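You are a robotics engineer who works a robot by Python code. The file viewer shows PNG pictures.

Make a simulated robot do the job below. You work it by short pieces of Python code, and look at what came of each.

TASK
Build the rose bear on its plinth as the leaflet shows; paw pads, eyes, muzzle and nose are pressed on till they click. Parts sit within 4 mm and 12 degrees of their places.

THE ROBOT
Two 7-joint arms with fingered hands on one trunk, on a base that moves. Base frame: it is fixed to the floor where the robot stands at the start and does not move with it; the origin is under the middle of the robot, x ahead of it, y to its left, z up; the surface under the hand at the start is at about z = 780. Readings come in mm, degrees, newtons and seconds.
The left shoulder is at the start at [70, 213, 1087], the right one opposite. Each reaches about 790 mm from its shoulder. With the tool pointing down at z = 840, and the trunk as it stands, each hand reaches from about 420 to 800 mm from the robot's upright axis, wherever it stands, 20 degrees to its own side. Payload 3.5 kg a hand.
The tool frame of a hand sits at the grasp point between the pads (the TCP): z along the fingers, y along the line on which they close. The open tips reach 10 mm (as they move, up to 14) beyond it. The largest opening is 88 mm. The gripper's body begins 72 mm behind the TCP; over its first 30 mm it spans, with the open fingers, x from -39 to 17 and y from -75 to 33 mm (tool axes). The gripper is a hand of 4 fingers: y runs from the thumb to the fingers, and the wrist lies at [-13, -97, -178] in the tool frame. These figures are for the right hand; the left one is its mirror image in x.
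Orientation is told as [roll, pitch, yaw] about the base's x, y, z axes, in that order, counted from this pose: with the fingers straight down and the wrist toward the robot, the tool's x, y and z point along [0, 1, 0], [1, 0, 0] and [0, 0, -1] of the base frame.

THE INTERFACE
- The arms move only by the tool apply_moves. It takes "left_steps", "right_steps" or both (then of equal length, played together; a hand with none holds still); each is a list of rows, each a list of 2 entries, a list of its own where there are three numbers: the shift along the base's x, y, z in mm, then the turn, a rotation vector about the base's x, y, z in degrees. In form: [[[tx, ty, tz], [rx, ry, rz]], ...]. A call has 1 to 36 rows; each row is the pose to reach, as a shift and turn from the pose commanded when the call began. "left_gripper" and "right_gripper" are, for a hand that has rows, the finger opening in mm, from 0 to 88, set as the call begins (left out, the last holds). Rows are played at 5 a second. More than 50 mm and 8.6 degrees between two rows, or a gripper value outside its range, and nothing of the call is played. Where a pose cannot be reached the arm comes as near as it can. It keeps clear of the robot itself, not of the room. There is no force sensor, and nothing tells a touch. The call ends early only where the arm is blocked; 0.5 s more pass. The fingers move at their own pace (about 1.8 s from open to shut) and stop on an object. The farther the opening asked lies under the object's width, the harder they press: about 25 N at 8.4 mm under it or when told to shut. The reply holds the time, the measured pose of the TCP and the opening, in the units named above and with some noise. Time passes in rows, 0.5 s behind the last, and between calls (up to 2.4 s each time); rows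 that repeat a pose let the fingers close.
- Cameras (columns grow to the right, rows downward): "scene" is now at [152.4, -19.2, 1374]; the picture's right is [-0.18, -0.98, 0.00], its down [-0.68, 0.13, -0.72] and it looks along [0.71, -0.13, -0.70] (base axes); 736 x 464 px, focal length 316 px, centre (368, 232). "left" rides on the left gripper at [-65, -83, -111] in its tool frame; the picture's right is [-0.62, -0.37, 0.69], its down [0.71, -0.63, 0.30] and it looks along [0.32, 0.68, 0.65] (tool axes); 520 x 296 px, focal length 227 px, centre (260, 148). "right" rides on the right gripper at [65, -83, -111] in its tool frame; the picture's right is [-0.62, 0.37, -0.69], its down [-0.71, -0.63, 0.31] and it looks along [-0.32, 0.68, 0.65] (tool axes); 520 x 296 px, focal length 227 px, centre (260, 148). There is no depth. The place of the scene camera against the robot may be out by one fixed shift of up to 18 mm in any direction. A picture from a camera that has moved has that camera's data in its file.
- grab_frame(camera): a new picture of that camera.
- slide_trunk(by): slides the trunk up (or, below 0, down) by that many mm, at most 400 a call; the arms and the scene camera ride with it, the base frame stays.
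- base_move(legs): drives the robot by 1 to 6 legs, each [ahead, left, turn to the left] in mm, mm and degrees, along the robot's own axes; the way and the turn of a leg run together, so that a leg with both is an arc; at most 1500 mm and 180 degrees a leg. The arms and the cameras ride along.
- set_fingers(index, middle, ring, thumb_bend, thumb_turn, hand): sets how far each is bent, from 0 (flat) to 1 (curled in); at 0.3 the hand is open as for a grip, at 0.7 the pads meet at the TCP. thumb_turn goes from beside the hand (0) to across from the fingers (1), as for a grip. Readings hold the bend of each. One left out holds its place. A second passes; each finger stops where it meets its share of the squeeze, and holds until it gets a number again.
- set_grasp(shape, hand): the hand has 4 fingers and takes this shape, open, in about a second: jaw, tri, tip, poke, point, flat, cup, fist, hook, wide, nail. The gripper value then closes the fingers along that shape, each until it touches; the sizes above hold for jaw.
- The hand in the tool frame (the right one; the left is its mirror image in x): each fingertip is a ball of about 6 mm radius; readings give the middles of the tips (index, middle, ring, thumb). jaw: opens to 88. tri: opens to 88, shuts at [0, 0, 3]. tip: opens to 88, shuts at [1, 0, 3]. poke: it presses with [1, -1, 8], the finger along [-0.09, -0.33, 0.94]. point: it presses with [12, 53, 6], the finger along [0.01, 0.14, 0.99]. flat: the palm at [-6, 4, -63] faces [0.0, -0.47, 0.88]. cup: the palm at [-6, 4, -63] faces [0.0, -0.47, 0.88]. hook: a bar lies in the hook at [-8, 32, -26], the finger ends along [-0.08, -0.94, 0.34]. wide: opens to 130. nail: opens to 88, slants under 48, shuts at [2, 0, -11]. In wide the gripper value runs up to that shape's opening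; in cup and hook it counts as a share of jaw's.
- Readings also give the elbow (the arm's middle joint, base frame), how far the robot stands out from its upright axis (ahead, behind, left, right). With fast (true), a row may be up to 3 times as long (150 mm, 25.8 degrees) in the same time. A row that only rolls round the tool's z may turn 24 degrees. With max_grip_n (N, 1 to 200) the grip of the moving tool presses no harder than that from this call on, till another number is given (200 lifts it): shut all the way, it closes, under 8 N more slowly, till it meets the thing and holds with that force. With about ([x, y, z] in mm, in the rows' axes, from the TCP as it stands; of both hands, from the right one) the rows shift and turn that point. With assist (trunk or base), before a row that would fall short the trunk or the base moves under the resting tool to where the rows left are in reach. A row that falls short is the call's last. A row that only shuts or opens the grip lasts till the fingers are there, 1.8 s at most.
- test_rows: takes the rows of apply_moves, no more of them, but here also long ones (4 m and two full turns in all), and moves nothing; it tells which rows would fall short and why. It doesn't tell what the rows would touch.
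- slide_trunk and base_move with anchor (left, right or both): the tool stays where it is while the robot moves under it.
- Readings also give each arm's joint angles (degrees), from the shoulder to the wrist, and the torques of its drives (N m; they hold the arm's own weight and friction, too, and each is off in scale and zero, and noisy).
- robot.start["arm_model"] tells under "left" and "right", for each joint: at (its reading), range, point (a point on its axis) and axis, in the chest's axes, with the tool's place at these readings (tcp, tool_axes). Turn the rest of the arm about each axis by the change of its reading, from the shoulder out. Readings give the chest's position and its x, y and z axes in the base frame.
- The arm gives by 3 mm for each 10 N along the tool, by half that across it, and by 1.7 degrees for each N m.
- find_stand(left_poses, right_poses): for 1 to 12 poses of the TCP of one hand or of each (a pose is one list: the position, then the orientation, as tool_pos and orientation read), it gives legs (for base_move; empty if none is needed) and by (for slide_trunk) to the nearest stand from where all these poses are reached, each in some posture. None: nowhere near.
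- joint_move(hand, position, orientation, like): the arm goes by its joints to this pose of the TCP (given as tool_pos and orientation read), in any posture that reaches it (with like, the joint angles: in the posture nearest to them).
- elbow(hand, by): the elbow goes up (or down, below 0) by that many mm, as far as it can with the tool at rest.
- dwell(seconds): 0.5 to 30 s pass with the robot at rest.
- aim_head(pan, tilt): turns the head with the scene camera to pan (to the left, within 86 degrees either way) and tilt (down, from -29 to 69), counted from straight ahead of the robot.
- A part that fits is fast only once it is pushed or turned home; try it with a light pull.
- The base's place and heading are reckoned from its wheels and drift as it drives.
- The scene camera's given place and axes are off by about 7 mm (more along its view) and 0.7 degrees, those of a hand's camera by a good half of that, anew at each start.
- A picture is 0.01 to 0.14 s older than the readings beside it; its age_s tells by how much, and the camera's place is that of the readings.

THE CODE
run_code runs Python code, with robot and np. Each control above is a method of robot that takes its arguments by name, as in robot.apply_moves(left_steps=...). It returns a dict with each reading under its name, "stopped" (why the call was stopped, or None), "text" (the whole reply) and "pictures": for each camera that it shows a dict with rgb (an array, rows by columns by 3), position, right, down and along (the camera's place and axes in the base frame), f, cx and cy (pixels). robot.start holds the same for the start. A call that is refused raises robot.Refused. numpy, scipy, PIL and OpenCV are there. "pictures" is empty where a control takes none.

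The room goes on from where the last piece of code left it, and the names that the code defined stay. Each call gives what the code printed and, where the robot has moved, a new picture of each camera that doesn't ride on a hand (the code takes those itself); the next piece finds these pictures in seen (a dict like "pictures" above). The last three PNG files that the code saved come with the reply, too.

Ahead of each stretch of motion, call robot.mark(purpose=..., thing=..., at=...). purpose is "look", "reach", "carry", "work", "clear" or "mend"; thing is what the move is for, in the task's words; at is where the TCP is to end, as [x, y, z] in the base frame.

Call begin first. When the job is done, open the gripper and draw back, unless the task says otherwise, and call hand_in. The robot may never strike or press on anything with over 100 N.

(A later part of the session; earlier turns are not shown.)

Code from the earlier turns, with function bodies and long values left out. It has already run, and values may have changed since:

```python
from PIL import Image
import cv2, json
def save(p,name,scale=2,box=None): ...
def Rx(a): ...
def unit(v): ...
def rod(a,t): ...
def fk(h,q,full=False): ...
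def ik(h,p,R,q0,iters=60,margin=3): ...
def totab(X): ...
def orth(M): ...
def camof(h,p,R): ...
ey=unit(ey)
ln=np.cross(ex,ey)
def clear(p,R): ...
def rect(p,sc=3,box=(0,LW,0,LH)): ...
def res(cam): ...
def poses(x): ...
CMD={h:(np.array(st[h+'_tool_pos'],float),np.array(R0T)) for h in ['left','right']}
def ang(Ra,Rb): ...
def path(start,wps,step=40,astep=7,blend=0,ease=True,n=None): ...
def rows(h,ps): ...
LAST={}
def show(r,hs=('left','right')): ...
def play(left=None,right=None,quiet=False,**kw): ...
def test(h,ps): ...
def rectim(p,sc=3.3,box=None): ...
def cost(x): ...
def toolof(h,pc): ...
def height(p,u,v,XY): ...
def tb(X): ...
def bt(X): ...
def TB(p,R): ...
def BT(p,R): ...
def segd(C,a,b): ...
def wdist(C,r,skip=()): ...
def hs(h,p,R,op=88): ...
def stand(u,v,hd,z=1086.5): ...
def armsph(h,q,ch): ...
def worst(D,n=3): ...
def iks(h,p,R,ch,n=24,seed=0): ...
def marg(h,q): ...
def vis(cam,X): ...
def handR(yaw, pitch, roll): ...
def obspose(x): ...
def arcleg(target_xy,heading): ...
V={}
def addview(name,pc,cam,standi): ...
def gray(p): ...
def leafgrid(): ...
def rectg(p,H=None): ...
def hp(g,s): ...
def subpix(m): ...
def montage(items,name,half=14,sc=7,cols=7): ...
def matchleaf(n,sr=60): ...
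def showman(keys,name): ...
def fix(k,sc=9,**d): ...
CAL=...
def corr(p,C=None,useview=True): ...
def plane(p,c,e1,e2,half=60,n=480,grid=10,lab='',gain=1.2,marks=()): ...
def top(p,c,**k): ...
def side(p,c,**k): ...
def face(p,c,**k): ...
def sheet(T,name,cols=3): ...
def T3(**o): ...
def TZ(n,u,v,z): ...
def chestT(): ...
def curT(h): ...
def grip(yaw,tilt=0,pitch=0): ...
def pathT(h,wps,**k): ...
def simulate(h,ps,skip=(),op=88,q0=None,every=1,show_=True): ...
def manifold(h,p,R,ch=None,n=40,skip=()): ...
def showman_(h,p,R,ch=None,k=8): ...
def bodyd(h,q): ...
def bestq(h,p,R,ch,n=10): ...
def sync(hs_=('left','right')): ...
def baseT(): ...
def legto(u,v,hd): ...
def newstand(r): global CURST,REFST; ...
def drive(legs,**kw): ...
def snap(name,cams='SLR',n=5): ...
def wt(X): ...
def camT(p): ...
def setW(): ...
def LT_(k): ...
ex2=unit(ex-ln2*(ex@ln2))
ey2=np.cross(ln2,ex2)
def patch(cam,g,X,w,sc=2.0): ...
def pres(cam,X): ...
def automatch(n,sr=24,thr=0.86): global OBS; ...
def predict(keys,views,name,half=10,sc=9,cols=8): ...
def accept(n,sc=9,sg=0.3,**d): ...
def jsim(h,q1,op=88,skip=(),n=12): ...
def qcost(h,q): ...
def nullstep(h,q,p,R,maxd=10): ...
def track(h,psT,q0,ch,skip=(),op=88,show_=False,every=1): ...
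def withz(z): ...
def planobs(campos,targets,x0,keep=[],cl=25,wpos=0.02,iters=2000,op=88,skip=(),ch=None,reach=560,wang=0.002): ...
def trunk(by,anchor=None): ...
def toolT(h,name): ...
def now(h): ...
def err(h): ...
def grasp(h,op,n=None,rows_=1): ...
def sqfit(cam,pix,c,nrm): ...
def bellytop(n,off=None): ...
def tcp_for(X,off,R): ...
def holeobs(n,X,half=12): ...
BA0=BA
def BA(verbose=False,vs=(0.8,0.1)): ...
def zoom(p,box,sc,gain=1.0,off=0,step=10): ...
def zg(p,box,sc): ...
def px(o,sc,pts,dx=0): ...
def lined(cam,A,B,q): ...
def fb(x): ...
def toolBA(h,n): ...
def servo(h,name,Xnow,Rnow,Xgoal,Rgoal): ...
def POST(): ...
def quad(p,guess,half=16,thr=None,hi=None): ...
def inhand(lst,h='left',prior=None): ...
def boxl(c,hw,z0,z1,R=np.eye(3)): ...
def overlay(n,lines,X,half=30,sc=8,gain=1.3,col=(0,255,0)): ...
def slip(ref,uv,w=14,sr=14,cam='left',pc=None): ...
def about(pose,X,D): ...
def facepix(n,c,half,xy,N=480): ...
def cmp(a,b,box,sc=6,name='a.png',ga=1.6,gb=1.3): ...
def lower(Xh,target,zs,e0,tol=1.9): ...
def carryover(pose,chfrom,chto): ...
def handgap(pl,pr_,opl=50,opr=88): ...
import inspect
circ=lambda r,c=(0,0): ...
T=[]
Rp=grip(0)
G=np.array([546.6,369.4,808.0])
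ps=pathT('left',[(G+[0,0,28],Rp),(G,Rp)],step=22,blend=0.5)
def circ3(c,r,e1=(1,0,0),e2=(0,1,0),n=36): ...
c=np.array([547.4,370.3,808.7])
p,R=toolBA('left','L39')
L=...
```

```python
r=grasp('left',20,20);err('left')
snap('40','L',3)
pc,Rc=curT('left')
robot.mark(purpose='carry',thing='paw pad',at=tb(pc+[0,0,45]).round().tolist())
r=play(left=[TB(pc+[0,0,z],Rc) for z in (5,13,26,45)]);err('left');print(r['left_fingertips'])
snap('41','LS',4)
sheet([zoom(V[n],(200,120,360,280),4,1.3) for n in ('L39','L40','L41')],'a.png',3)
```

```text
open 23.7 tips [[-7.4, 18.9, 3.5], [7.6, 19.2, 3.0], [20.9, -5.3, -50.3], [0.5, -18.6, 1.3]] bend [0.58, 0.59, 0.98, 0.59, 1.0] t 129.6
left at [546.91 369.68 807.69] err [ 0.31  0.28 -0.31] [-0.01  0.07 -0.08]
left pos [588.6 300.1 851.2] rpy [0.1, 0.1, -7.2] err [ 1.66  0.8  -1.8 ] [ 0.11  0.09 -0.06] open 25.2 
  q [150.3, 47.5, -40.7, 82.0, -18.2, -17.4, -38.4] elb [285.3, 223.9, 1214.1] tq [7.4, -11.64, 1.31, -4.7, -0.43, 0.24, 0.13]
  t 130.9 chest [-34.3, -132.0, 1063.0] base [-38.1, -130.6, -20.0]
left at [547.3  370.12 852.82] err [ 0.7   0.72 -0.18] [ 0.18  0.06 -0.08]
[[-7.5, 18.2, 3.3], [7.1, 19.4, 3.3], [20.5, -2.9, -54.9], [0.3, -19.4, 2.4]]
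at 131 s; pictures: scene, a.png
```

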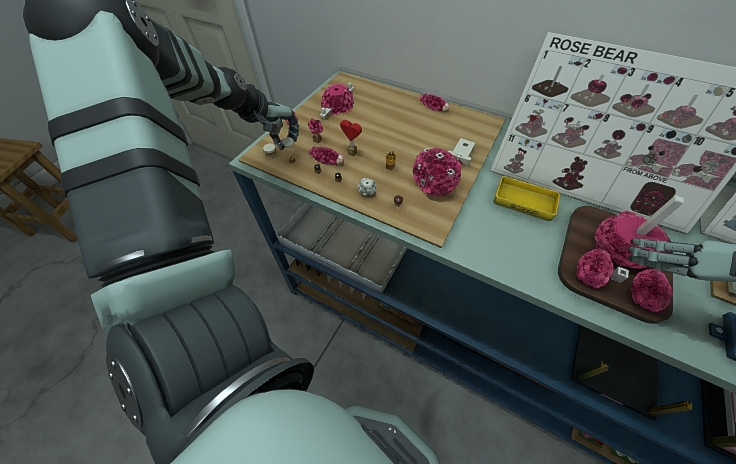

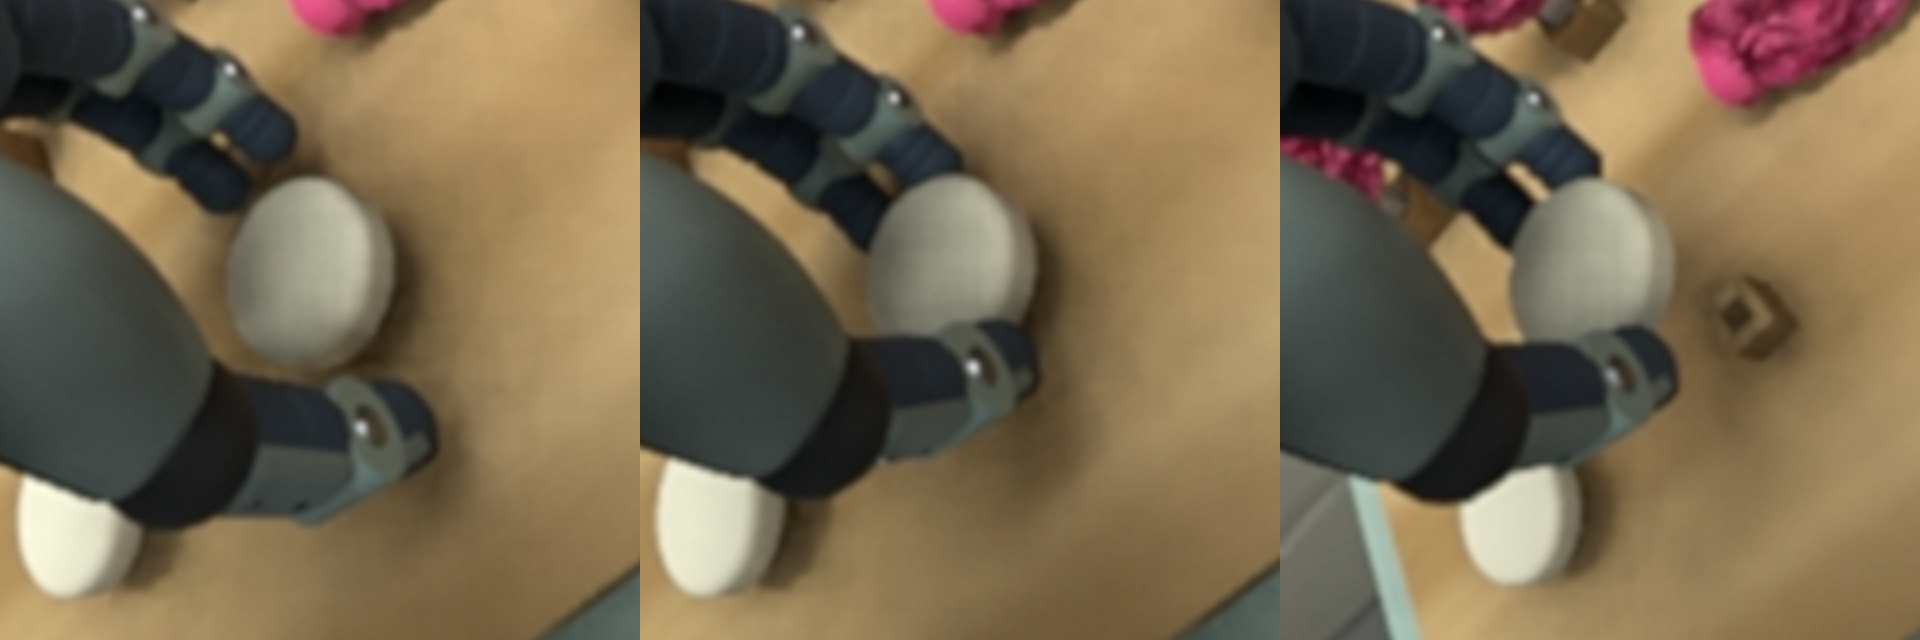

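```python
automatch('S41');BA()
sq=lambda h,a=0,c=(0,0):[(c[0]+h*np.sqrt(2)*np.cos(np.radians(45+90*k+a)),c[1]+h*np.sqrt(2)*np.sin(np.radians(45+90*k+a))) for k in range(5)]
T=[top(V['L41'],[547.4,370.3,800],half=15,n=450,grid=5,gain=1.6,marks=[(sq(6),(255,0,0))])]
p,R=toolBA('left','L41');p0,R0_=toolBA('left','L40')
Xp=R0_.T@(np.array([547.4,370.3,808.7])-p0);print('pad top in tool',Xp)
c=p+R@Xp
T.append(cv2.resize(overlay('L41',circ3(c,16,R[:,0],R[:,1])+circ3(c+6.5*R[:,2],16,R[:,0],R[:,1]),c,half=35,sc=8,gain=1.4),(450,450)))
c=p0+R0_@Xp
T.append(cv2.resize(overlay('L40',circ3(c,16,R[:,0],R[:,1])+circ3(c+6.5*R[:,2],16,R[:,0],R[:,1]),c,half=35,sc=8,gain=1.4),(450,450)))
sheet(T,'a.png',3)
T=[]
HL=np.array([531.5,-327.5,819.3]);HR=np.array([531.7,-418.3,819.3])
for X in (HL,HR):
    for n in ['L35','L36','S36','R36']:
        T.append(plane(V[n],X,[0,-1,0],[0,0,1],half=25,n=400,grid=5,gain=2.2,marks=[(sq(2.75),(255,255,0))]))
sheet(T,'b.png',4)
for n in ['L35','L36','S36','R36']: print(n,camT(V[n])['position'])
```

```text
S41 201 198 shift px [-0.28 -0.11]
pad top in tool [ 0.75  0.37 -1.01]
L35 [ 438.67 -332.87  990.53]
L36 [ 339.32 -235.36  990.13]
S36 [ 108.09 -110.82 1467.95]
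R36 [ 516.44 -529.01 1053.6 ]
at 131 s; pictures: a.png, b.png
```

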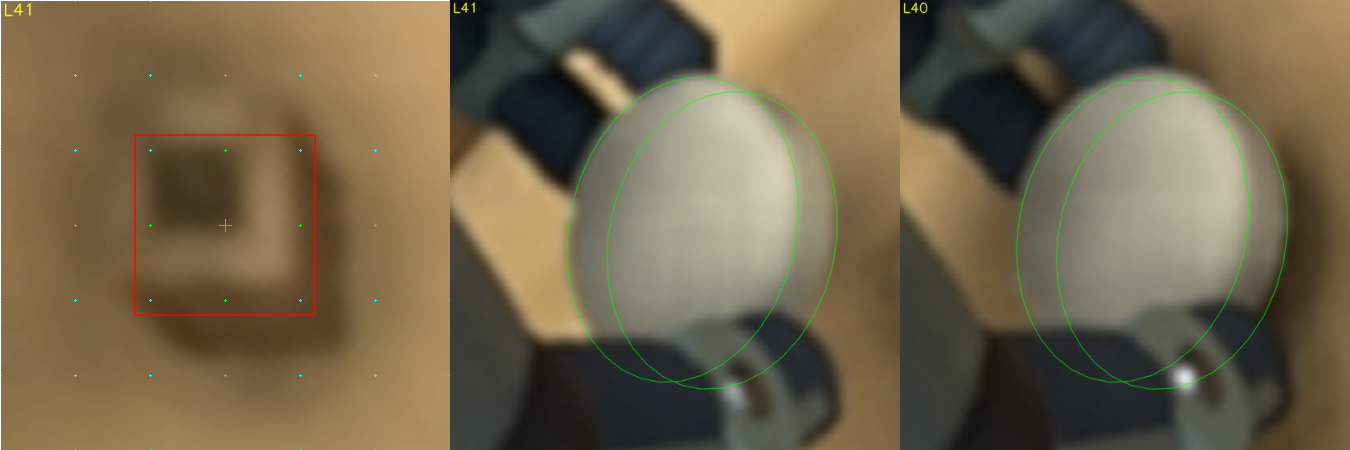

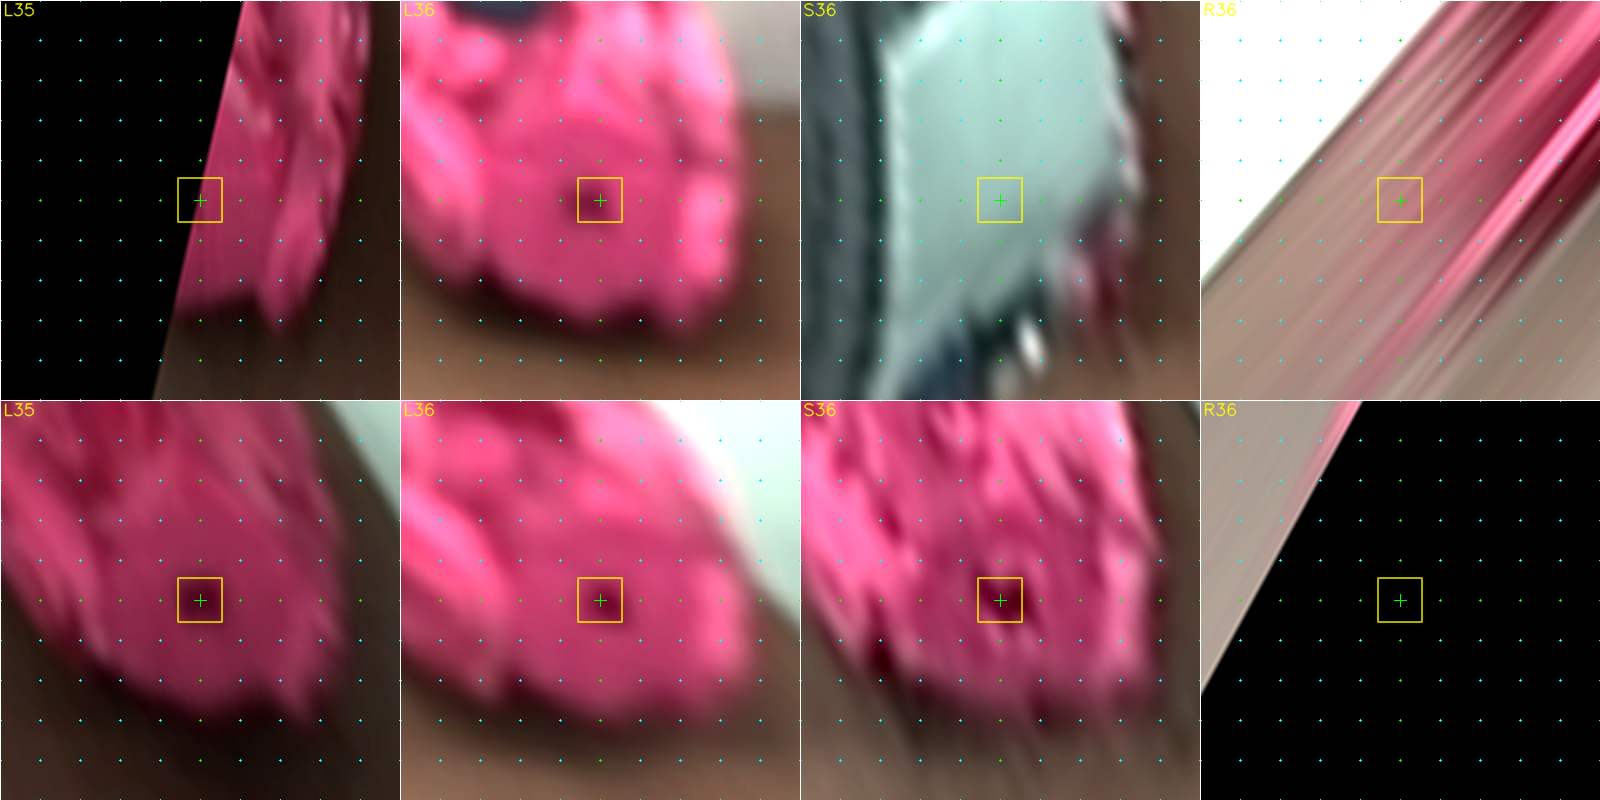

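```python
HL=np.array([531.5,-326.8,819.0]);HR=np.array([531.7,-418.5,819.0])
RP=grip(-90,-90);print(RP.round(2))
ch=chestT();q0=LAST['left_joint angles']
for name,wps in dict(
  A=[([505,300,900],grip(-15,-12)),([450,0,930],grip(-50,-50)),([465,-300,850],grip(-88,-88)),([485,-419,819],RP)],
  ).items():
    ps=pathT('left',wps,step=48,astep=8,blend=1.5)
    print(name,len(ps));print(track('left',[BT(*p) for p in ps],q0,ch,op=30,show_=True))
    print(test('left',ps))
    print(min(handgap(p,CMD['right'],30,88) for p in ps))
```

```text
[[ 0.  0.  1.]
 [ 0. -1.  0.]
 [ 1.  0. -0.]]
A 20
0 [538. 353. 862.] [147.  39. -48.  88. -29. -12. -35.] 0.0 [('front', 40), ('armD', 45)] [('front', 202)] 235
1 [523. 322. 879.] [143.  28. -56.  98. -41.  -4. -37.] 0.0 [('front', 56), ('armD', 61)] [('front', 224)] 211
2 [509. 287. 892.] [143.  19. -59. 108. -45.   3. -43.] 0.0 [('front', 71), ('armD', 80)] [('table', 239)] 183
3 [498. 248. 902.] [145.  11. -59. 119. -46.   9. -51.] 0.0 [('front', 83), ('heart', 96)] [('table', 249)] 155
4 [488. 205. 908.] [146.   4. -56. 128. -47.  16. -58.] 0.0 [('muz', 90), ('front', 93)] [('table', 255)] 127
5 [480. 161. 914.] [149.  -2. -50. 137. -44.  24. -63.] 0.0 [('muz', 90), ('front', 102)] [('table', 260)] 100
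6 [472. 116. 918.] [141. -18. -55. 143. -58.  32. -65.] 1.0 [('muz', 106), ('front', 109)] [('table', 263)] 74
7 [464.  71. 921.] [149. -22. -38. 143. -40.  35. -57.] 18.6 [('front', 116), ('table', 123)] [('table', 259)] 38
8 [459.  26. 921.] [156. -22. -14. 143. -14.  39. -44.] 28.7 [('table', 123), ('front', 128)] [('table', 252)] 8
9 [455. -18. 918.] [156. -22.   8. 143.  17.  44. -25.] 29.4 [('table', 120), ('head', 139)] [('table', 243)] 3
10 [455. -62. 911.] [146. -22.  27. 143.  55.  48.  -2.] 20.4 [('table', 113), ('shelf', 154)] [('table', 235)] 33
11 [ 456. -106.  901.] [135. -22.  36. 143.  83.  50.  12.] 5.3 [('table', 103), ('shelf', 144)] [('table', 234)] 59
12 [ 458. -149.  890.] [131. -22.  38. 135.  83.  53.   1.] 15.0 [('table', 92), ('shelf', 133)] [('table', 217)] 69
13 [ 460. -193.  879.] [126. -22.  39. 127.  83.  58. -10.] 22.0 [('table', 80), ('plinth', 108)] [('table', 196)] 83
14 [ 463. -237.  867.] [118. -22.  40. 117.  83.  65. -22.] 24.5 [('table', 69), ('plinth', 79)] [('table', 172)] 99
15 [ 466. -280.  855.] [108. -22.  43. 106.  83.  74. -35.] 19.9 [('table', 57), ('legL', 62)] [('table', 152)] 106
16 [ 471. -324.  844.] [ 96. -15.  53.  98.  73.  88. -65.] 0.0 [('table', 45), ('legL', 52)] [('table', 150)] 129
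17 [ 477. -368.  832.] [ 99. -20.  43.  92.  32.  82. -97.] 0.0 [('table', 33), ('plinth', 42)] [('table', 136)] 117
18 [ 483. -404.  823.] [  94.  -20.   39.   84.   -1.   78. -128.] 0.0 [('table', 24), ('plinth', 33)] [('table', 125)] 118
19 [ 485. -419.  819.] [  90.  -20.   38.   79.  -12.   76. -140.] 0.1 [('table', 20), ('plinth', 29)] [('table', 121)] 117
(array([  90.34,  -20.  ,   38.44,   78.67,  -12.39,   75.51, -140.49]), array([-29.,   1.,  20., 121.,   3.]))
left hand would fall short: row 8, 9, 10, 11, 12, 13, 14, 15, 16, 17, 18, 19, 20 (row 8: joint 4 at its end (1 is at the shoulder); short by 34.0 mm and 6.0 degrees; another posture of the arm reaches the last pose; with assist the robot looks for a place from which the rows are in reach)
left fingertips at the last pose, as now bent (base frame): [[430.0, -494.0, 810.0], [429.0, -495.0, 825.0], [375.0, -465.0, 839.0], [433.0, -457.0, 818.0]]
55.967820701815484
at 131 s; pictures: scene
```

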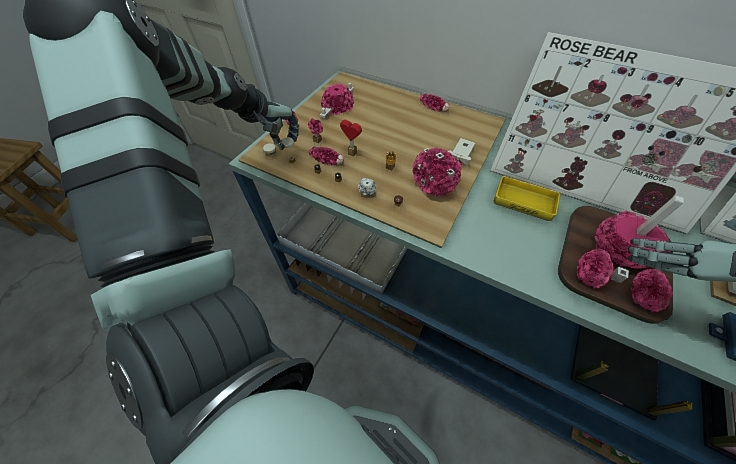

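```python
print([ (j['range']) for j in robot.start['arm_model']['left']['joints']] if 'joints' in robot.start['arm_model']['left'] else robot.start['arm_model']['left'])
for X in ([490,-419,819],[490,-327,819]):
    qs=iks('left',np.array(X,float),RP,ch,30)
    qs=sorted(qs,key=lambda q:-marg('left',q))
    for q in qs[:6]: print(q.round(),round(marg('left',q)),round(bodyd('left',q)),worst(wdist(*armsph('left',q,ch)),1))
    print()
```

```text
{'at': [168.82, 4.54, 32.41, 121.48, 27.33, -14.6, 12.62], 'range': [[-66.0, 170.0], [-23.0, 147.0], [-147.0, 147.0], [2.0, 144.0], [-84.0, 84.0], [-115.0, 115.0], [-172.0, 172.0]], 'point': [[67.5, 145.9, 0.3], [67.5, 213.4, 0.2], [84.4, 220.4, 86.8], [148.1, 221.4, 285.5], [301.4, 105.1, 171.9], [357.9, 101.1, 127.0], [391.2, 101.1, 83.1]], 'axis': [[0.0, -1.0, 0.0004], [-0.9815, 0.0001, 0.1916], [-0.191, -0.0796, -0.9784], [0.5133, 0.8415, -0.1687], [0.5998, -0.2111, 0.7718], [-0.1741, -0.9759, -0.1316], [-0.6046, 0.0004, 0.7965]], 'slides': [False, False, False, False, False, False, False], 'tcp': [455.4, 88.4, -50.5], 'tool_axes': [[0.0001, 1.0, -0.0004], [1.0, -0.0001, 0.0035], [0.0035, -0.0004, -1.0]]}
[ 53.  -7.  76.  70. -55.  42. 135.] 16 106 [('table', 116)]
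[ 56.  -7.  71.  70. -56.  46. 140.] 16 112 [('table', 116)]
[ 42.  -7.  92.  72. -51.  31. 121.] 16 83 [('table', 116)]
[ 57.  -7.  71.  70. -56.  46. 141.] 16 112 [('table', 116)]
[ 37.  -8.  98.  72. -49.  26. 115.] 15 71 [('table', 116)]
[ 28. -12. 112.  74. -41.  18. 102.] 11 41 [('table', 116)]

[ 24.   7. 112.  96. -42.  23. 102.] 30 82 [('table', 116)]
[ 20.   5. 116.  97. -38.  22.  99.] 28 73 [('table', 116)]
[ 44.  11.  85.  94. -59.  35. 118.] 25 114 [('table', 116)]
[ 54.  10.  72.  92. -66.  42. 127.] 18 123 [('table', 112)]
[ 11.  -2. 129.  98. -28.  18.  89.] 18 37 [('table', 116)]
[ 10.  -3. 131.  98. -26.  17.  88.] 16 31 [('table', 116)]
at 131 s; pictures: none, as the robot has not moved
```

```python
def jpath(h,qs,ch,n=12,op=30,show_=True,skip=()):
    out=[];mn=1e9
    for a,b in zip(qs[:-1],qs[1:]):
        for s in np.linspace(0,1,n+1)[1:]:
            q=np.array(a)*(1-s)+np.array(b)*s;p,R=fk(h,q);p=ch[0]+ch[1]@p;R=ch[1]@R;out.append((p,R))
            D=wdist(*hs(h,p,R,op),skip);D2=wdist(*armsph(h,q,ch),skip)
            if show_: print(p.round(),R[:,2].round(2),q.round(),worst(D,2),worst(D2,1),round(bodyd(h,q)),round(handgap(TB(p,R),CMD['right'],op,88)))
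    return out
def qat(p,R,q0,ch,h='left'):
    q,e1,e2=ik(h,ch[1].T@(np.array(p,float)-ch[0]),ch[1].T@R,np.array(q0,float));assert e1<1 and e2<1,(e1,e2);return q
qg=qat([470,-327,835],RP,[44,11,85,94,-59,35,118],ch)
_=jpath('left',[q0,qg],ch,16)
```

```text
[583. 305. 846.] [ 0.04 -0.12 -0.99] [144.  45. -33.  83. -21. -14. -29.] [('armD', 11), ('ear2', 22)] [('front', 167)] 243 568
[609. 235. 834.] [ 0.05 -0.27 -0.96] [137.  43. -25.  84. -24. -11. -20.] [('heart', -24), ('armD', 14)] [('heart', 130)] 243 512
[624. 160. 820.] [ 0.05 -0.42 -0.9 ] [130.  40. -17.  85. -27.  -7. -10.] [('crown', -1), ('heart', 6)] [('heart', 98)] 242 455
[627.  82. 806.] [ 0.02 -0.59 -0.81] [124.  38.  -9.  86. -29.  -4.  -1.] [('table', -3), ('crown', -2)] [('muz', 79)] 242 401
[620.   6. 794.] [-0.02 -0.74 -0.67] [117.  36.  -2.  87. -32.  -0.   9.] [('head', -36), ('table', -20)] [('muz', 46)] 240 348
[604. -67. 786.] [-0.06 -0.86 -0.5 ] [110.  33.   6.  88. -35.   3.  18.] [('head', -44), ('table', -27)] [('front', 33)] 239 280
[ 581. -134.  784.] [-0.08 -0.95 -0.29] [104.  31.  14.  89. -38.   7.  27.] [('table', -28), ('shelf', 0)] [('front', 22)] 237 219
[ 556. -193.  787.] [-0.06 -1.   -0.06] [ 97.  29.  22.  90. -41.  10.  37.] [('table', -35), ('shelf', -15)] [('table', 7)] 233 166
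[ 530. -242.  797.] [ 0.   -0.99  0.17] [ 90.  26.  30.  91. -44.  13.  46.] [('table', -44), ('shelf', -21)] [('table', -5)] 228 124
[ 507. -282.  809.] [ 0.12 -0.92  0.37] [ 84.  24.  37.  92. -46.  17.  56.] [('table', -46), ('shelf', -18)] [('table', 7)] 221 95
[ 489. -311.  824.] [ 0.28 -0.81  0.52] [ 77.  22.  45.  93. -49.  20.  65.] [('table', -28), ('shelf', -6)] [('table', 34)] 211 80
[ 477. -330.  837.] [ 0.47 -0.66  0.59] [ 70.  19.  53.  94. -52.  24.  74.] [('table', -8), ('shelf', 9)] [('table', 62)] 190 72
[ 470. -340.  846.] [ 0.67 -0.48  0.57] [ 64.  17.  61.  95. -55.  27.  84.] [('table', 10), ('shelf', 33)] [('table', 88)] 159 68
[ 468. -342.  850.] [ 0.84 -0.3   0.45] [ 57.  15.  69.  96. -58.  31.  93.] [('table', 27), ('shelf', 53)] [('table', 110)] 132 68
[ 469. -337.  846.] [ 0.96 -0.14  0.25] [ 50.  12.  77.  98. -61.  34. 103.] [('table', 38), ('plinth', 55)] [('table', 113)] 111 68
[ 470. -327.  835.] [ 1. -0. -0.] [ 44.  10.  84.  99. -63.  37. 112.] [('table', 36), ('plinth', 50)] [('table', 124)] 94 64
at 131 s; pictures: none, as the robot has not moved
```

```python
JP=jpath('left',[q0,qg],ch,16,show_=False)
def lifted(JP,zs,us):
    s=np.linspace(0,1,len(JP)+1)[1:];out=[]
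    for (p,R),k in zip(JP,s):
        p=p.copy();p[2]=np.interp(k,np.linspace(0,1,len(zs)),zs);p[0]=np.interp(k,np.linspace(0,1,len(us)),us);out.append((p,R))
    return out
wps=lifted(JP,[853,910,935,940,930,915,895,870,835],[547,565,580,575,550,510,480,468,470])
ps=pathT('left',wps,step=48,astep=8.2,blend=1.0)
print(len(ps));print(track('left',[BT(*p) for p in ps],q0,ch,op=30,show_=True,every=2))
print(test('left',ps))
print(min(handgap(p,CMD['right'],30,88) for p in ps))
# a more direct turn
for nm,wps in dict(B=[([565,230,915],grip(-20,10,0)),([570,0,945],grip(-55,0,15)),([520,-200,915],grip(-80,-35,15)),([470,-327,835],RP)],
   C=[([565,230,915],grip(-25,0,0)),([570,0,945],grip(-65,-10,0)),([520,-200,915],grip(-90,-45,0)),([470,-327,835],RP)],
   D=[([565,230,915],grip(-25,0,10)),([570,0,945],grip(-60,-10,30)),([520,-200,915],grip(-80,-50,30)),([470,-327,835],RP)]).items():
    ps=pathT('left',wps,step=48,astep=8.2,blend=1.5)
    print(nm,len(ps),track('left',[BT(*p) for p in ps],q0,ch,op=30));print(test('left',ps)[:250])
```

```text
35
0 [550. 346. 863.] [147.  42. -45.  84. -28. -15. -30.] 0.0 [('armD', 38), ('front', 43)] [('front', 197)] 238
2 [562. 260. 898.] [141.  27. -51.  92. -47.  -8. -10.] 0.0 [('heart', 41), ('armD', 62)] [('heart', 212)] 213
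4 [571. 170. 920.] [145.  22. -44.  99. -47.  -7.  -1.] 0.0 [('heart', 62), ('muz', 87)] [('heart', 208)] 191
6 [578.  78. 933.] [147.  22. -33. 103. -42.  -6.  10.] 0.0 [('head', 58), ('crown', 97)] [('heart', 206)] 184
8 [577. -12. 938.] [149.  36.  -8. 107. -22.  -7.  14.] 0.0 [('head', 37), ('front', 116)] [('head', 191)] 219
10 [569. -91. 938.] [136.  50.  21. 109.  -4.  -3.  18.] 0.0 [('head', 42), ('table', 117)] [('head', 157)] 246
12 [ 557. -157.  933.] [114.  54.  50. 109.   3.   2.  25.] 0.0 [('head', 79), ('tray', 100)] [('head', 135)] 258
14 [ 542. -210.  927.] [ 98.  51.  64. 109.  -0.   7.  33.] 0.0 [('table', 78), ('tray', 102)] [('head', 130)] 258
16 [ 525. -252.  920.] [ 82.  47.  76. 109.  -4.  12.  40.] 0.0 [('table', 58), ('legL', 70)] [('table', 110)] 252
18 [ 509. -285.  913.] [ 74.  41.  79. 109. -12.  16.  47.] 0.0 [('plinth', 41), ('table', 44)] [('table', 90)] 242
20 [ 495. -308.  905.] [ 67.  36.  81. 107. -20.  19.  54.] 0.0 [('legL', 32), ('plinth', 32)] [('table', 80)] 228
22 [ 484. -325.  897.] [ 60.  31.  84. 106. -27.  22.  61.] 0.0 [('table', 28), ('legL', 39)] [('table', 81)] 198
24 [ 477. -335.  888.] [ 51.  26.  89. 104. -31.  22.  66.] 0.0 [('table', 24), ('legL', 54)] [('table', 90)] 169
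26 [ 472. -340.  878.] [ 47.  21.  89. 103. -39.  24.  74.] 0.0 [('table', 33), ('legL', 61)] [('table', 103)] 144
28 [ 469. -341.  868.] [ 42.  17.  92. 102. -43.  25.  82.] 0.0 [('table', 43), ('legL', 62)] [('table', 117)] 121
30 [ 469. -338.  855.] [ 37.  13.  95. 101. -47.  26.  90.] 0.0 [('table', 43), ('legL', 59)] [('table', 128)] 104
32 [ 470. -331.  842.] [ 32.  10.  99. 100. -51.  28.  98.] 0.0 [('table', 42), ('plinth', 53)] [('table', 136)] 89
34 [ 470. -327.  835.] [ 30.   8. 101. 100. -52.  30. 102.] 0.1 [('table', 36), ('plinth', 50)] [('table', 140)] 81
(array([ 29.88,   8.34, 101.13, 100.35, -52.06,  29.62, 102.32]), array([-0., 21., 24., 79., 81.]))
left hand would fall short: row 27, 28, 29, 30, 31, 32, 33, 34, 35 (row 27: the arm would meet the robot's body; short by 3.0 mm and 203.0 degrees; another posture of the arm reaches the last pose; with assist the robot looks for a place from which the rows are in reach)
left fingertips at the last pose, as now bent (base frame): [[426.0, -401.0, 826.0], [426.0, -402.0, 841.0], [371.0, -372.0, 855.0], [430.0, -364.0, 834.0]]
32.192665021473125
B 21 (array([ 104.36,  -16.87,   30.01,  103.84,   -9.2 ,   88.54, -124.27]), array([ -0.,   6.,  36., 140., 127.]))
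every row is in reach
left fingertips at the last pose, as now bent (base frame): [[426.0, -401.0, 826.0], [426.0, -402.0, 841.0], [371.0, -372.0, 855.0], [430.0, -364.0, 834.0]]
C 21 (array([ 104.12,  -16.3 ,   33.47,  103.93,    4.34,   88.54, -114.29]), array([ -0.,   7.,  36., 140., 127.]))
every row is in reach
left fingertips at the last pose, as now bent (base frame): [[426.0, -401.0, 826.0], [426.0, -402.0, 841.0], [371.0, -372.0, 855.0], [430.0, -364.0, 834.0]]
D 20 (array([ 103.34,  -18.49,   23.74,  102.5 ,  -33.46,   88.64, -142.5 ]), array([ -0.,   5.,  36., 119., 124.]))
every row is in reach
left fingertips at the last pose, as now bent (base frame): [[426.0, -401.0, 826.0], [426.0, -402.0, 841.0], [371.0, -372.0, 855.0], [430.0, -364.0, 834.0]]
at 131 s; pictures: scene
```

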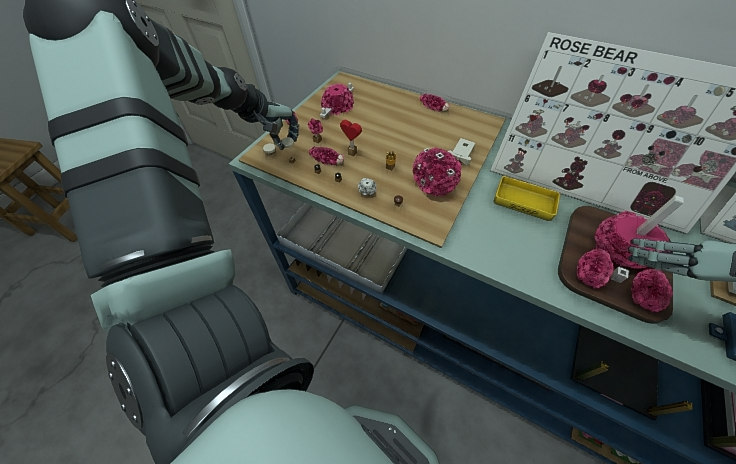

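```python
for tgt in (HR,HL):
  for nm,wps in dict(B=[([565,230,915],grip(-20,10,0)),([570,0,945],grip(-55,0,15)),([520,-200,915],grip(-80,-35,15))],
   C=[([565,230,915],grip(-25,0,0)),([570,0,945],grip(-65,-10,0)),([520,-200,915],grip(-90,-45,0))],
   D=[([565,230,915],grip(-25,0,10)),([570,0,945],grip(-60,-10,30)),([520,-200,915],grip(-80,-50,30))]).items():
    w=wps+[([470,tgt[1]+25,830],grip(-90,-86)),([486,tgt[1],819],RP)]
    ps=pathT('left',w,step=48,astep=8.2,blend=1.2)
    ex=[TB(np.array([u,tgt[1],819.]),RP) for u in (500,515,530,535)]
    print(nm,len(ps),track('left',[BT(*p) for p in ps+ex],q0,ch,op=30,skip=('legL','legR','plinth')));print(test('left',ps+ex)[:250].split('\n')[0], min(handgap(p,CMD['right'],30,88) for p in ps+ex))
```

```text
B 22 (array([  84.66,  -14.94,   40.38,   68.8 ,  -24.41,   64.45, -154.74]), array([ -0.,   3.,  14.,  74., 118.]))
every row is in reach 27.900637586783205
C 21 (array([  84.97,  -15.13,   40.1 ,   68.89,  -23.76,   64.64, -153.79]), array([ -0.,   4.,  14.,  74., 120.]))
every row is in reach 30.651087126335398
D 21 (array([  85.41,  -15.44,   39.7 ,   69.03,  -22.78,   64.9 , -152.36]), array([ -0.,   6.,  14.,  74., 124.]))
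every row is in reach 29.62462329275477
B 22 (array([  94.62,  -10.2 ,   23.18,   88.24,  -45.21,   74.17, -156.94]), array([ -0.,   5.,  14.,  68., 124.]))
every row is in reach 38.351311644089556
C 21 (array([  95.21,  -10.7 ,   22.79,   88.49,  -43.68,   74.6 , -154.85]), array([ -0.,   5.,  14.,  70., 124.]))
every row is in reach 38.351311644089556
D 21 (array([  93.17,   -8.96,   24.3 ,   87.65,  -48.54,   73.04, -161.75]), array([ -0.,   3.,  14.,  65., 126.]))
every row is in reach 38.351311644089556
at 131 s; pictures: scene
```

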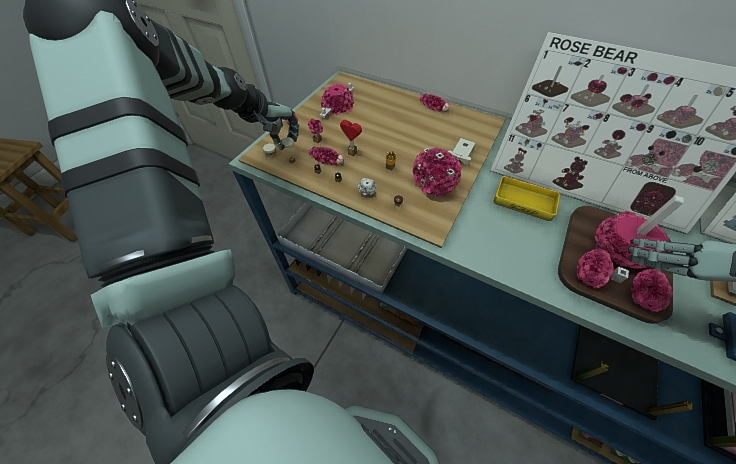

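```python
w=[([565,230,915],grip(-25,0,0)),([570,0,945],grip(-65,-10,0)),([515,-200,915],grip(-90,-45,0)),([462,HR[1]+35,835],grip(-90,-85)),([482,HR[1]+0.5,819],RP)]
ps=pathT('left',w,step=46,astep=8.0,blend=1.1)
print(track('left',[BT(*p) for p in ps],q0,ch,op=30,show_=True,every=2))
t=test('left',ps);print(t[:100])
if t.startswith('every'):
    robot.mark(purpose='carry',thing='paw pad',at=ps[-1][0].round().tolist())
    r=play(left=ps);err('left')
    snap('42','SLR',4)
    save(V['L42'],'a.png',2.5);save(V['R42'],'b.png',2.5)
```

```text
0 [550. 347. 863.] [146.  41. -45.  83. -29. -16. -33.] 0.0 [('armD', 38), ('front', 43)] [('front', 198)] 238
2 [559. 267. 897.] [143.  29. -48.  89. -44. -16. -33.] 0.0 [('heart', 42), ('armD', 62)] [('heart', 210)] 215
4 [565. 185. 919.] [145.  22. -42.  94. -44. -18. -40.] 0.0 [('heart', 66), ('muz', 89)] [('heart', 213)] 187
6 [568. 100. 932.] [148.  17. -32.  99. -40. -19. -49.] 0.0 [('head', 69), ('muz', 101)] [('heart', 229)] 164
8 [566.  16. 940.] [152.  20. -12. 103. -22. -21. -63.] 0.0 [('head', 60), ('front', 120)] [('head', 223)] 165
10 [553. -59. 936.] [151.  26.   9. 111.  -3.  -9. -78.] 0.0 [('head', 91), ('table', 139)] [('head', 218)] 180
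12 [ 534. -131.  925.] [141.  33.  32. 118.  14.   9. -91.] 0.1 [('table', 127), ('head', 134)] [('head', 228)] 210
14 [ 514. -202.  910.] [ 121.   33.   57.  121.   28.   30. -103.] 0.1 [('legL', 109), ('table', 111)] [('table', 219)] 222
16 [ 494. -272.  883.] [ 107.   19.   62.  118.   27.   55. -112.] 0.0 [('legL', 59), ('plinth', 76)] [('table', 184)] 180
18 [ 477. -342.  853.] [107.  -8.  50. 105.  28.  72. -99.] 0.0 [('legL', 51), ('table', 53)] [('table', 156)] 145
20 [ 479. -406.  825.] [  96.  -20.   41.   85.    5.   77. -122.] 0.0 [('table', 26), ('plinth', 37)] [('table', 130)] 117
21 [ 482. -418.  819.] [  90.  -20.   38.   79.  -13.   76. -141.] 0.0 [('table', 20), ('plinth', 31)] [('table', 124)] 117
(array([  90.41,  -20.  ,   38.44,   79.34,  -12.8 ,   76.13, -140.9 ]), array([ -0.,   3.,  20., 124., 117.]))
every row is in reach
left fingertips at the last pose, as now bent (base frame): [[427.0, -492.0, 8
left pos [ 426.1 -474.   817.3] rpy [90.2, -0.4, -97.5] err [ 1.3  -0.19 -1.7 ] [-0.42 -0.15 -0.35] open 23.7 
  q [94.2, -23.5, 37.4, 80.2, 4.9, 76.9, -120.6] elb [303.5, -173.1, 1057.7] tq [12.66, 1.33, 2.96, -1.92, -0.54, 0.62, 0.11]
  t 136.3 chest [-36.0, -133.6, 1064.1] base [-38.1, -130.6, -20.0]
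left at [ 482.52 -416.95  816.52] err [ 0.52  1.05 -2.48] [-0.31 -0.08 -0.31]
at 136 s; pictures: scene, a.png, b.png
```

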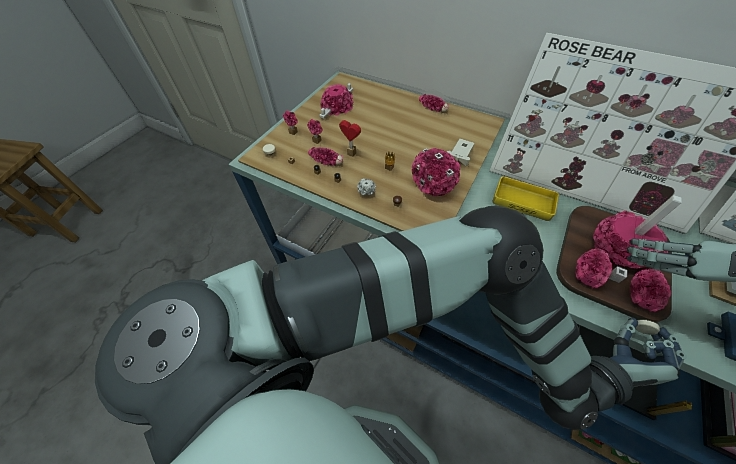

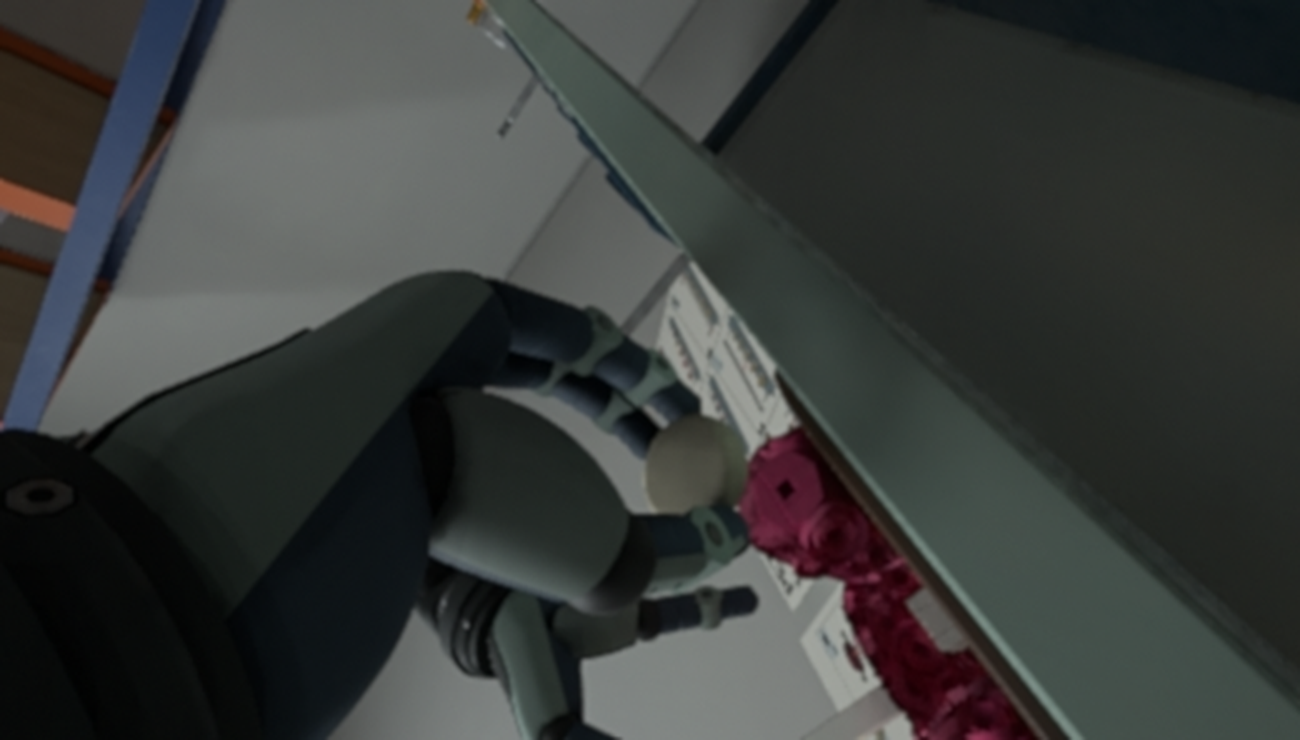

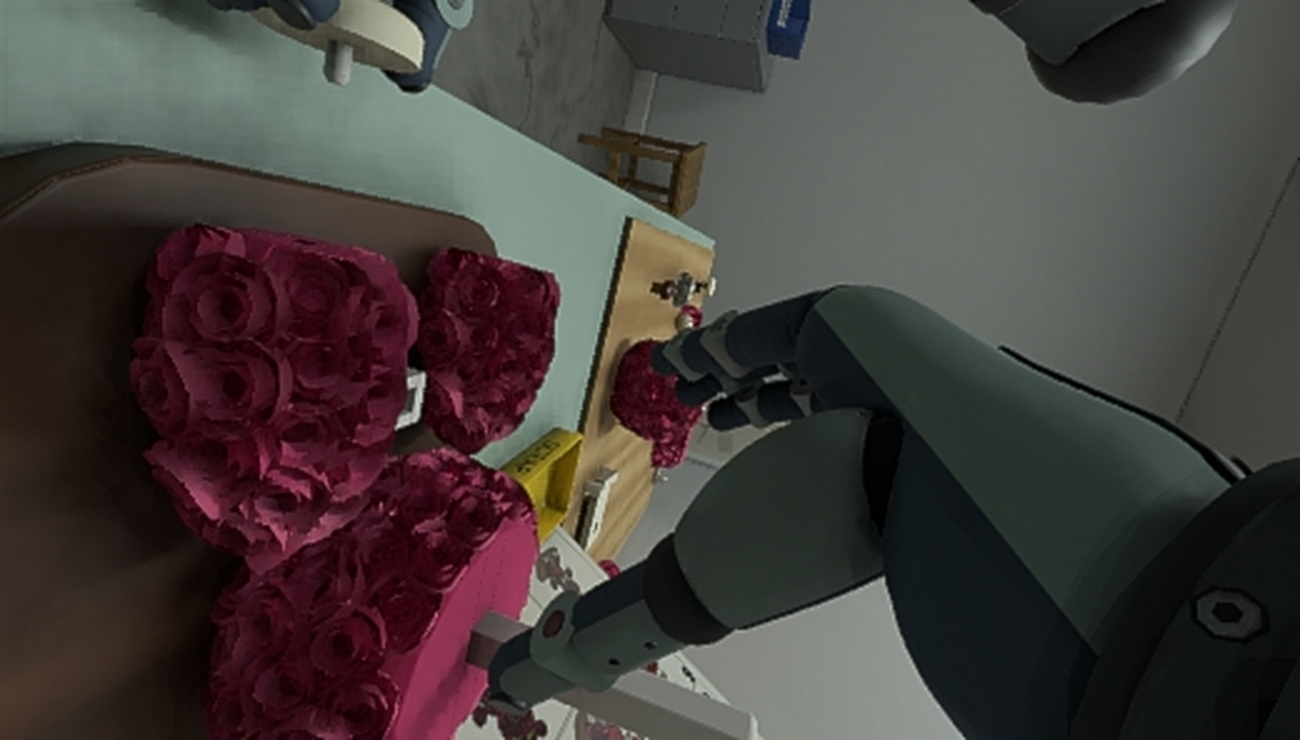

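```python
automatch('S42');automatch('R42');automatch('L42');BA()
p,R=toolBA('left','L42');print(p,R.round(3))
Xp=np.array([0.9,0.9,-1.0])
c=p+R@Xp
def stemlines(c,R,h=2.5,a=6.5,b=15):
    P=[c+R[:,0]*h*sx+R[:,1]*h*sy for sx,sy in ((1,1),(1,-1),(-1,-1),(-1,1))];z=R[:,2];L=[]
    for i in range(4): L+=[(P[i]+a*z,P[i]+b*z),(P[i]+a*z,P[i-1]+a*z),(P[i]+b*z,P[i-1]+b*z)]
    return L
def padlines(c,R): return circ3(c,15.8,R[:,0],R[:,1])+circ3(c+6.5*R[:,2],15.8,R[:,0],R[:,1])
T=[plane(V['L42'],HR,[0,-1,0],[0,0,1],half=20,n=560,grid=5,gain=2.5,marks=[(sq(2.75),(255,255,0))]),
   overlay('L42',padlines(c,R),c,half=35,sc=8,gain=2),
   overlay('R42',padlines(c,R)+stemlines(c,R),c+R[:,2]*10,half=35,sc=8,gain=1.5)]
sheet(T,'a.png',3)
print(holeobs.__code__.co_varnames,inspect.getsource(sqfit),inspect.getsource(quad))
```

```text
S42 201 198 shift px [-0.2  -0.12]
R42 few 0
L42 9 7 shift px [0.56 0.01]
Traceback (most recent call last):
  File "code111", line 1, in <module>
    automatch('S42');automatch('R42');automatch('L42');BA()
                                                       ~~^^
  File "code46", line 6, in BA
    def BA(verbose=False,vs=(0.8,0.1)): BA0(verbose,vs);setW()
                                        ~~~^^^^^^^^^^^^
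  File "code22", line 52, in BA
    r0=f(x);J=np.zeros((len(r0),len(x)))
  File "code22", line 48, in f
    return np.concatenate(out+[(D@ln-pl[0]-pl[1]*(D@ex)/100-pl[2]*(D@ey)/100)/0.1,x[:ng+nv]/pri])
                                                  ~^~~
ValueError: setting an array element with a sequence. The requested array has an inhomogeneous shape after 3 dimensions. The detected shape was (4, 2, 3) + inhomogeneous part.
at 136 s; pictures: none, as the robot has not moved
```

```python
import linecache,types,builtins,dis
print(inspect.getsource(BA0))
used=set()
def co(c):
    for i in dis.get_instructions(c):
        if i.opname=='LOAD_GLOBAL': used.add(i.argval)
    for k in c.co_consts:
        if isinstance(k,types.CodeType): co(k)
for n,f in list(globals().items()):
    if isinstance(f,types.FunctionType) and f.__code__.co_filename.startswith('code'): co(f.__code__)
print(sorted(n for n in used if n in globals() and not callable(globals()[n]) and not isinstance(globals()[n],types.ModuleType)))
print('ey',ey,'ln',ln,'ex2',ex2,'ey2',ey2)
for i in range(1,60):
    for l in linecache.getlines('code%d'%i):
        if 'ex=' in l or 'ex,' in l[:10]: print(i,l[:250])
```

```text
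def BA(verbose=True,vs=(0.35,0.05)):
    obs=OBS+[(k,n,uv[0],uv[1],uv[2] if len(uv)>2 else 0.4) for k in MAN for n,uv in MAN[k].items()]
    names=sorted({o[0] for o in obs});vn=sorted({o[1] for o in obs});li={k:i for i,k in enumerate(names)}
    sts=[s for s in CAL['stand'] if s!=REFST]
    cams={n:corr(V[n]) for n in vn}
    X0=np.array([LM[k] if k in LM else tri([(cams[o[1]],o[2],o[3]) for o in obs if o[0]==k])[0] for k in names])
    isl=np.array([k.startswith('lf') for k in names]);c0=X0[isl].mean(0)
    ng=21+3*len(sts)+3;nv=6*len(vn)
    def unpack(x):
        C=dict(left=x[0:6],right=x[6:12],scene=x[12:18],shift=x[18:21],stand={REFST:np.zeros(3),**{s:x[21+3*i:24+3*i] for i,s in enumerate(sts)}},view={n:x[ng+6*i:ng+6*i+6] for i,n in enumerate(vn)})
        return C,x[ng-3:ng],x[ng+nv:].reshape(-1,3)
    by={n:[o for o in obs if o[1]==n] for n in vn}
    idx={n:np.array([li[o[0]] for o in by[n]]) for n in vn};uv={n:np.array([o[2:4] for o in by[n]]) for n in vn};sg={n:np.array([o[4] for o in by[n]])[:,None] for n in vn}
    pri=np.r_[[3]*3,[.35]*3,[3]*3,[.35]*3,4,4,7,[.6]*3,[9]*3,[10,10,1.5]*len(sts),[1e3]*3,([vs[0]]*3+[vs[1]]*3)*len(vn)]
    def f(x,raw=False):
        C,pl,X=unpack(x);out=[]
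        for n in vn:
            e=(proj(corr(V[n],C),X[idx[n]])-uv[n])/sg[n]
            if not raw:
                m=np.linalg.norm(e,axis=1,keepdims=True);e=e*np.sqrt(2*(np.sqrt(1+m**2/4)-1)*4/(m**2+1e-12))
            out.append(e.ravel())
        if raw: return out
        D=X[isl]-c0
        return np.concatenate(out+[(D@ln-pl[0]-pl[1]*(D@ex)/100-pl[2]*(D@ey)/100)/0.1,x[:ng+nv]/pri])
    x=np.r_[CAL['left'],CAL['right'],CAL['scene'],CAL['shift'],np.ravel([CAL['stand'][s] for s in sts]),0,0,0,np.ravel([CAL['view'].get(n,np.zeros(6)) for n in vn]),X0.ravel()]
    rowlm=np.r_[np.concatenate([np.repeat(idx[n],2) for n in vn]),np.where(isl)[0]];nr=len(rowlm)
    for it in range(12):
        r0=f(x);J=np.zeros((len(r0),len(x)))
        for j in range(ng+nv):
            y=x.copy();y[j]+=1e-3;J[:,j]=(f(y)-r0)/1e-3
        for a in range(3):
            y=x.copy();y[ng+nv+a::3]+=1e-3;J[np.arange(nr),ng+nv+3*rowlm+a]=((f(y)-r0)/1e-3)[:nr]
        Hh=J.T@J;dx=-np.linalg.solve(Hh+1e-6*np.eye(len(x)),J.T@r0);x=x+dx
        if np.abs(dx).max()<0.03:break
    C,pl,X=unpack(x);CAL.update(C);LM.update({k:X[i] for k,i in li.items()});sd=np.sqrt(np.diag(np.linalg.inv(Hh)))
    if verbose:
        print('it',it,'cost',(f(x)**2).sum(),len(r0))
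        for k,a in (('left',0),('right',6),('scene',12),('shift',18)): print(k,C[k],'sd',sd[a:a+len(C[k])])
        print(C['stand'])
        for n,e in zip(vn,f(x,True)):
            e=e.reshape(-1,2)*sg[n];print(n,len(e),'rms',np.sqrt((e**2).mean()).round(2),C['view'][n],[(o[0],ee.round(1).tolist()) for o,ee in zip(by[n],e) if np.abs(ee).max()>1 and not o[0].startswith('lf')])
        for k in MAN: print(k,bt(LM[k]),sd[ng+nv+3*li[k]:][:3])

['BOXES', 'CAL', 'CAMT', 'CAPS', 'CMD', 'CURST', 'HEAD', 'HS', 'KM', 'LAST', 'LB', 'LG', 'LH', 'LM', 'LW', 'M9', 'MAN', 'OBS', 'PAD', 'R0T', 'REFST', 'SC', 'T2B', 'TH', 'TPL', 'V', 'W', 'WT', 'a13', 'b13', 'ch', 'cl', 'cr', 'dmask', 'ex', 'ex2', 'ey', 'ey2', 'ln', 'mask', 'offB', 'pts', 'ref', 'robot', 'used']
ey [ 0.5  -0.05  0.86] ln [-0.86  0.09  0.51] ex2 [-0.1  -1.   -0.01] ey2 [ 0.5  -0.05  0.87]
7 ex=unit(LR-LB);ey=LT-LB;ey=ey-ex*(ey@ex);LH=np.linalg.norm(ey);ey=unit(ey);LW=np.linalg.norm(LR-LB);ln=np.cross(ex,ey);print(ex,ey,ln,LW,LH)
at 136 s; pictures: none, as the robot has not moved
```

```python
ex=unit(np.cross(ey,ln));print(ex)
BA()
print(CAL['view']['L42'],CAL['view']['S42'])
p,R=toolBA('left','L42');print(p,R.round(3))
Xp=np.array([0.9,0.9,-1.0])
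c=p+R@Xp
def stemlines(c,R,h=2.5,a=6.5,b=15):
    P=[c+R[:,0]*h*sx+R[:,1]*h*sy for sx,sy in ((1,1),(1,-1),(-1,-1),(-1,1))];z=R[:,2];L=[]
    for i in range(4): L+=[(P[i]+a*z,P[i]+b*z),(P[i]+a*z,P[i-1]+a*z),(P[i]+b*z,P[i-1]+b*z)]
    return L
def padlines(c,R): return circ3(c,15.8,R[:,0],R[:,1])+circ3(c+6.5*R[:,2],15.8,R[:,0],R[:,1])
T=[plane(V['L42'],HR,[0,-1,0],[0,0,1],half=20,n=560,grid=5,gain=2.5,marks=[(sq(2.75),(255,255,0))]),
   overlay('L42',padlines(c,R),c,half=35,sc=8,gain=2),
   overlay('R42',padlines(c,R)+stemlines(c,R),c+R[:,2]*10,half=35,sc=8,gain=1.5)]
sheet([cv2.resize(t,(560,560)) for t in T],'a.png',3)
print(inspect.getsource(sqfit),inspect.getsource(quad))
```

```text
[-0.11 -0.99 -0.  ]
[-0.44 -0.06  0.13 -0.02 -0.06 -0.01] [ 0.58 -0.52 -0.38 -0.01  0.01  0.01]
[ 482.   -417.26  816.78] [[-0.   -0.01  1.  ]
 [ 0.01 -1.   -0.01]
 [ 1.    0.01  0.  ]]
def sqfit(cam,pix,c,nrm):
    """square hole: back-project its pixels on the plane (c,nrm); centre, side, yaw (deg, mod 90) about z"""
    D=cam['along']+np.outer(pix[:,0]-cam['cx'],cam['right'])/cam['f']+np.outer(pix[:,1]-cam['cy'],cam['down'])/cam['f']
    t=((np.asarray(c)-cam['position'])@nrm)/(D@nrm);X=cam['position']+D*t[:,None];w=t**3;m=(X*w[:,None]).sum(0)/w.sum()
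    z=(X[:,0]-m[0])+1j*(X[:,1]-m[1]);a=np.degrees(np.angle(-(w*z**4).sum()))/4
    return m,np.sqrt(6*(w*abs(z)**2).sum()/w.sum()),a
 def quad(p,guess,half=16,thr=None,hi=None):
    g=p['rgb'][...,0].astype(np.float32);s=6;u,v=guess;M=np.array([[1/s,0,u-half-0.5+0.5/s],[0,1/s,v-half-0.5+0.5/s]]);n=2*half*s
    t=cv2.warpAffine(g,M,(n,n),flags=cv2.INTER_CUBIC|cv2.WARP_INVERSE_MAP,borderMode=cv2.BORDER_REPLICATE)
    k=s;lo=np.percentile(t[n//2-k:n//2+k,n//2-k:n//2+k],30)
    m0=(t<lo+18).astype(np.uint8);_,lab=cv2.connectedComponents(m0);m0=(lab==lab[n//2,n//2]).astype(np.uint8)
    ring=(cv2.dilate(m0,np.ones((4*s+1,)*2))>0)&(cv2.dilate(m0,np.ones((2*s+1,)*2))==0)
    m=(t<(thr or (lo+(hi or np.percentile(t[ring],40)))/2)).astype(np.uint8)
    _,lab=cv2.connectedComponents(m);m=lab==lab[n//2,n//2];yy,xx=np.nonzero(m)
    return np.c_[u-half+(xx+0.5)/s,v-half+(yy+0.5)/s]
at 136 s; pictures: a.png
```

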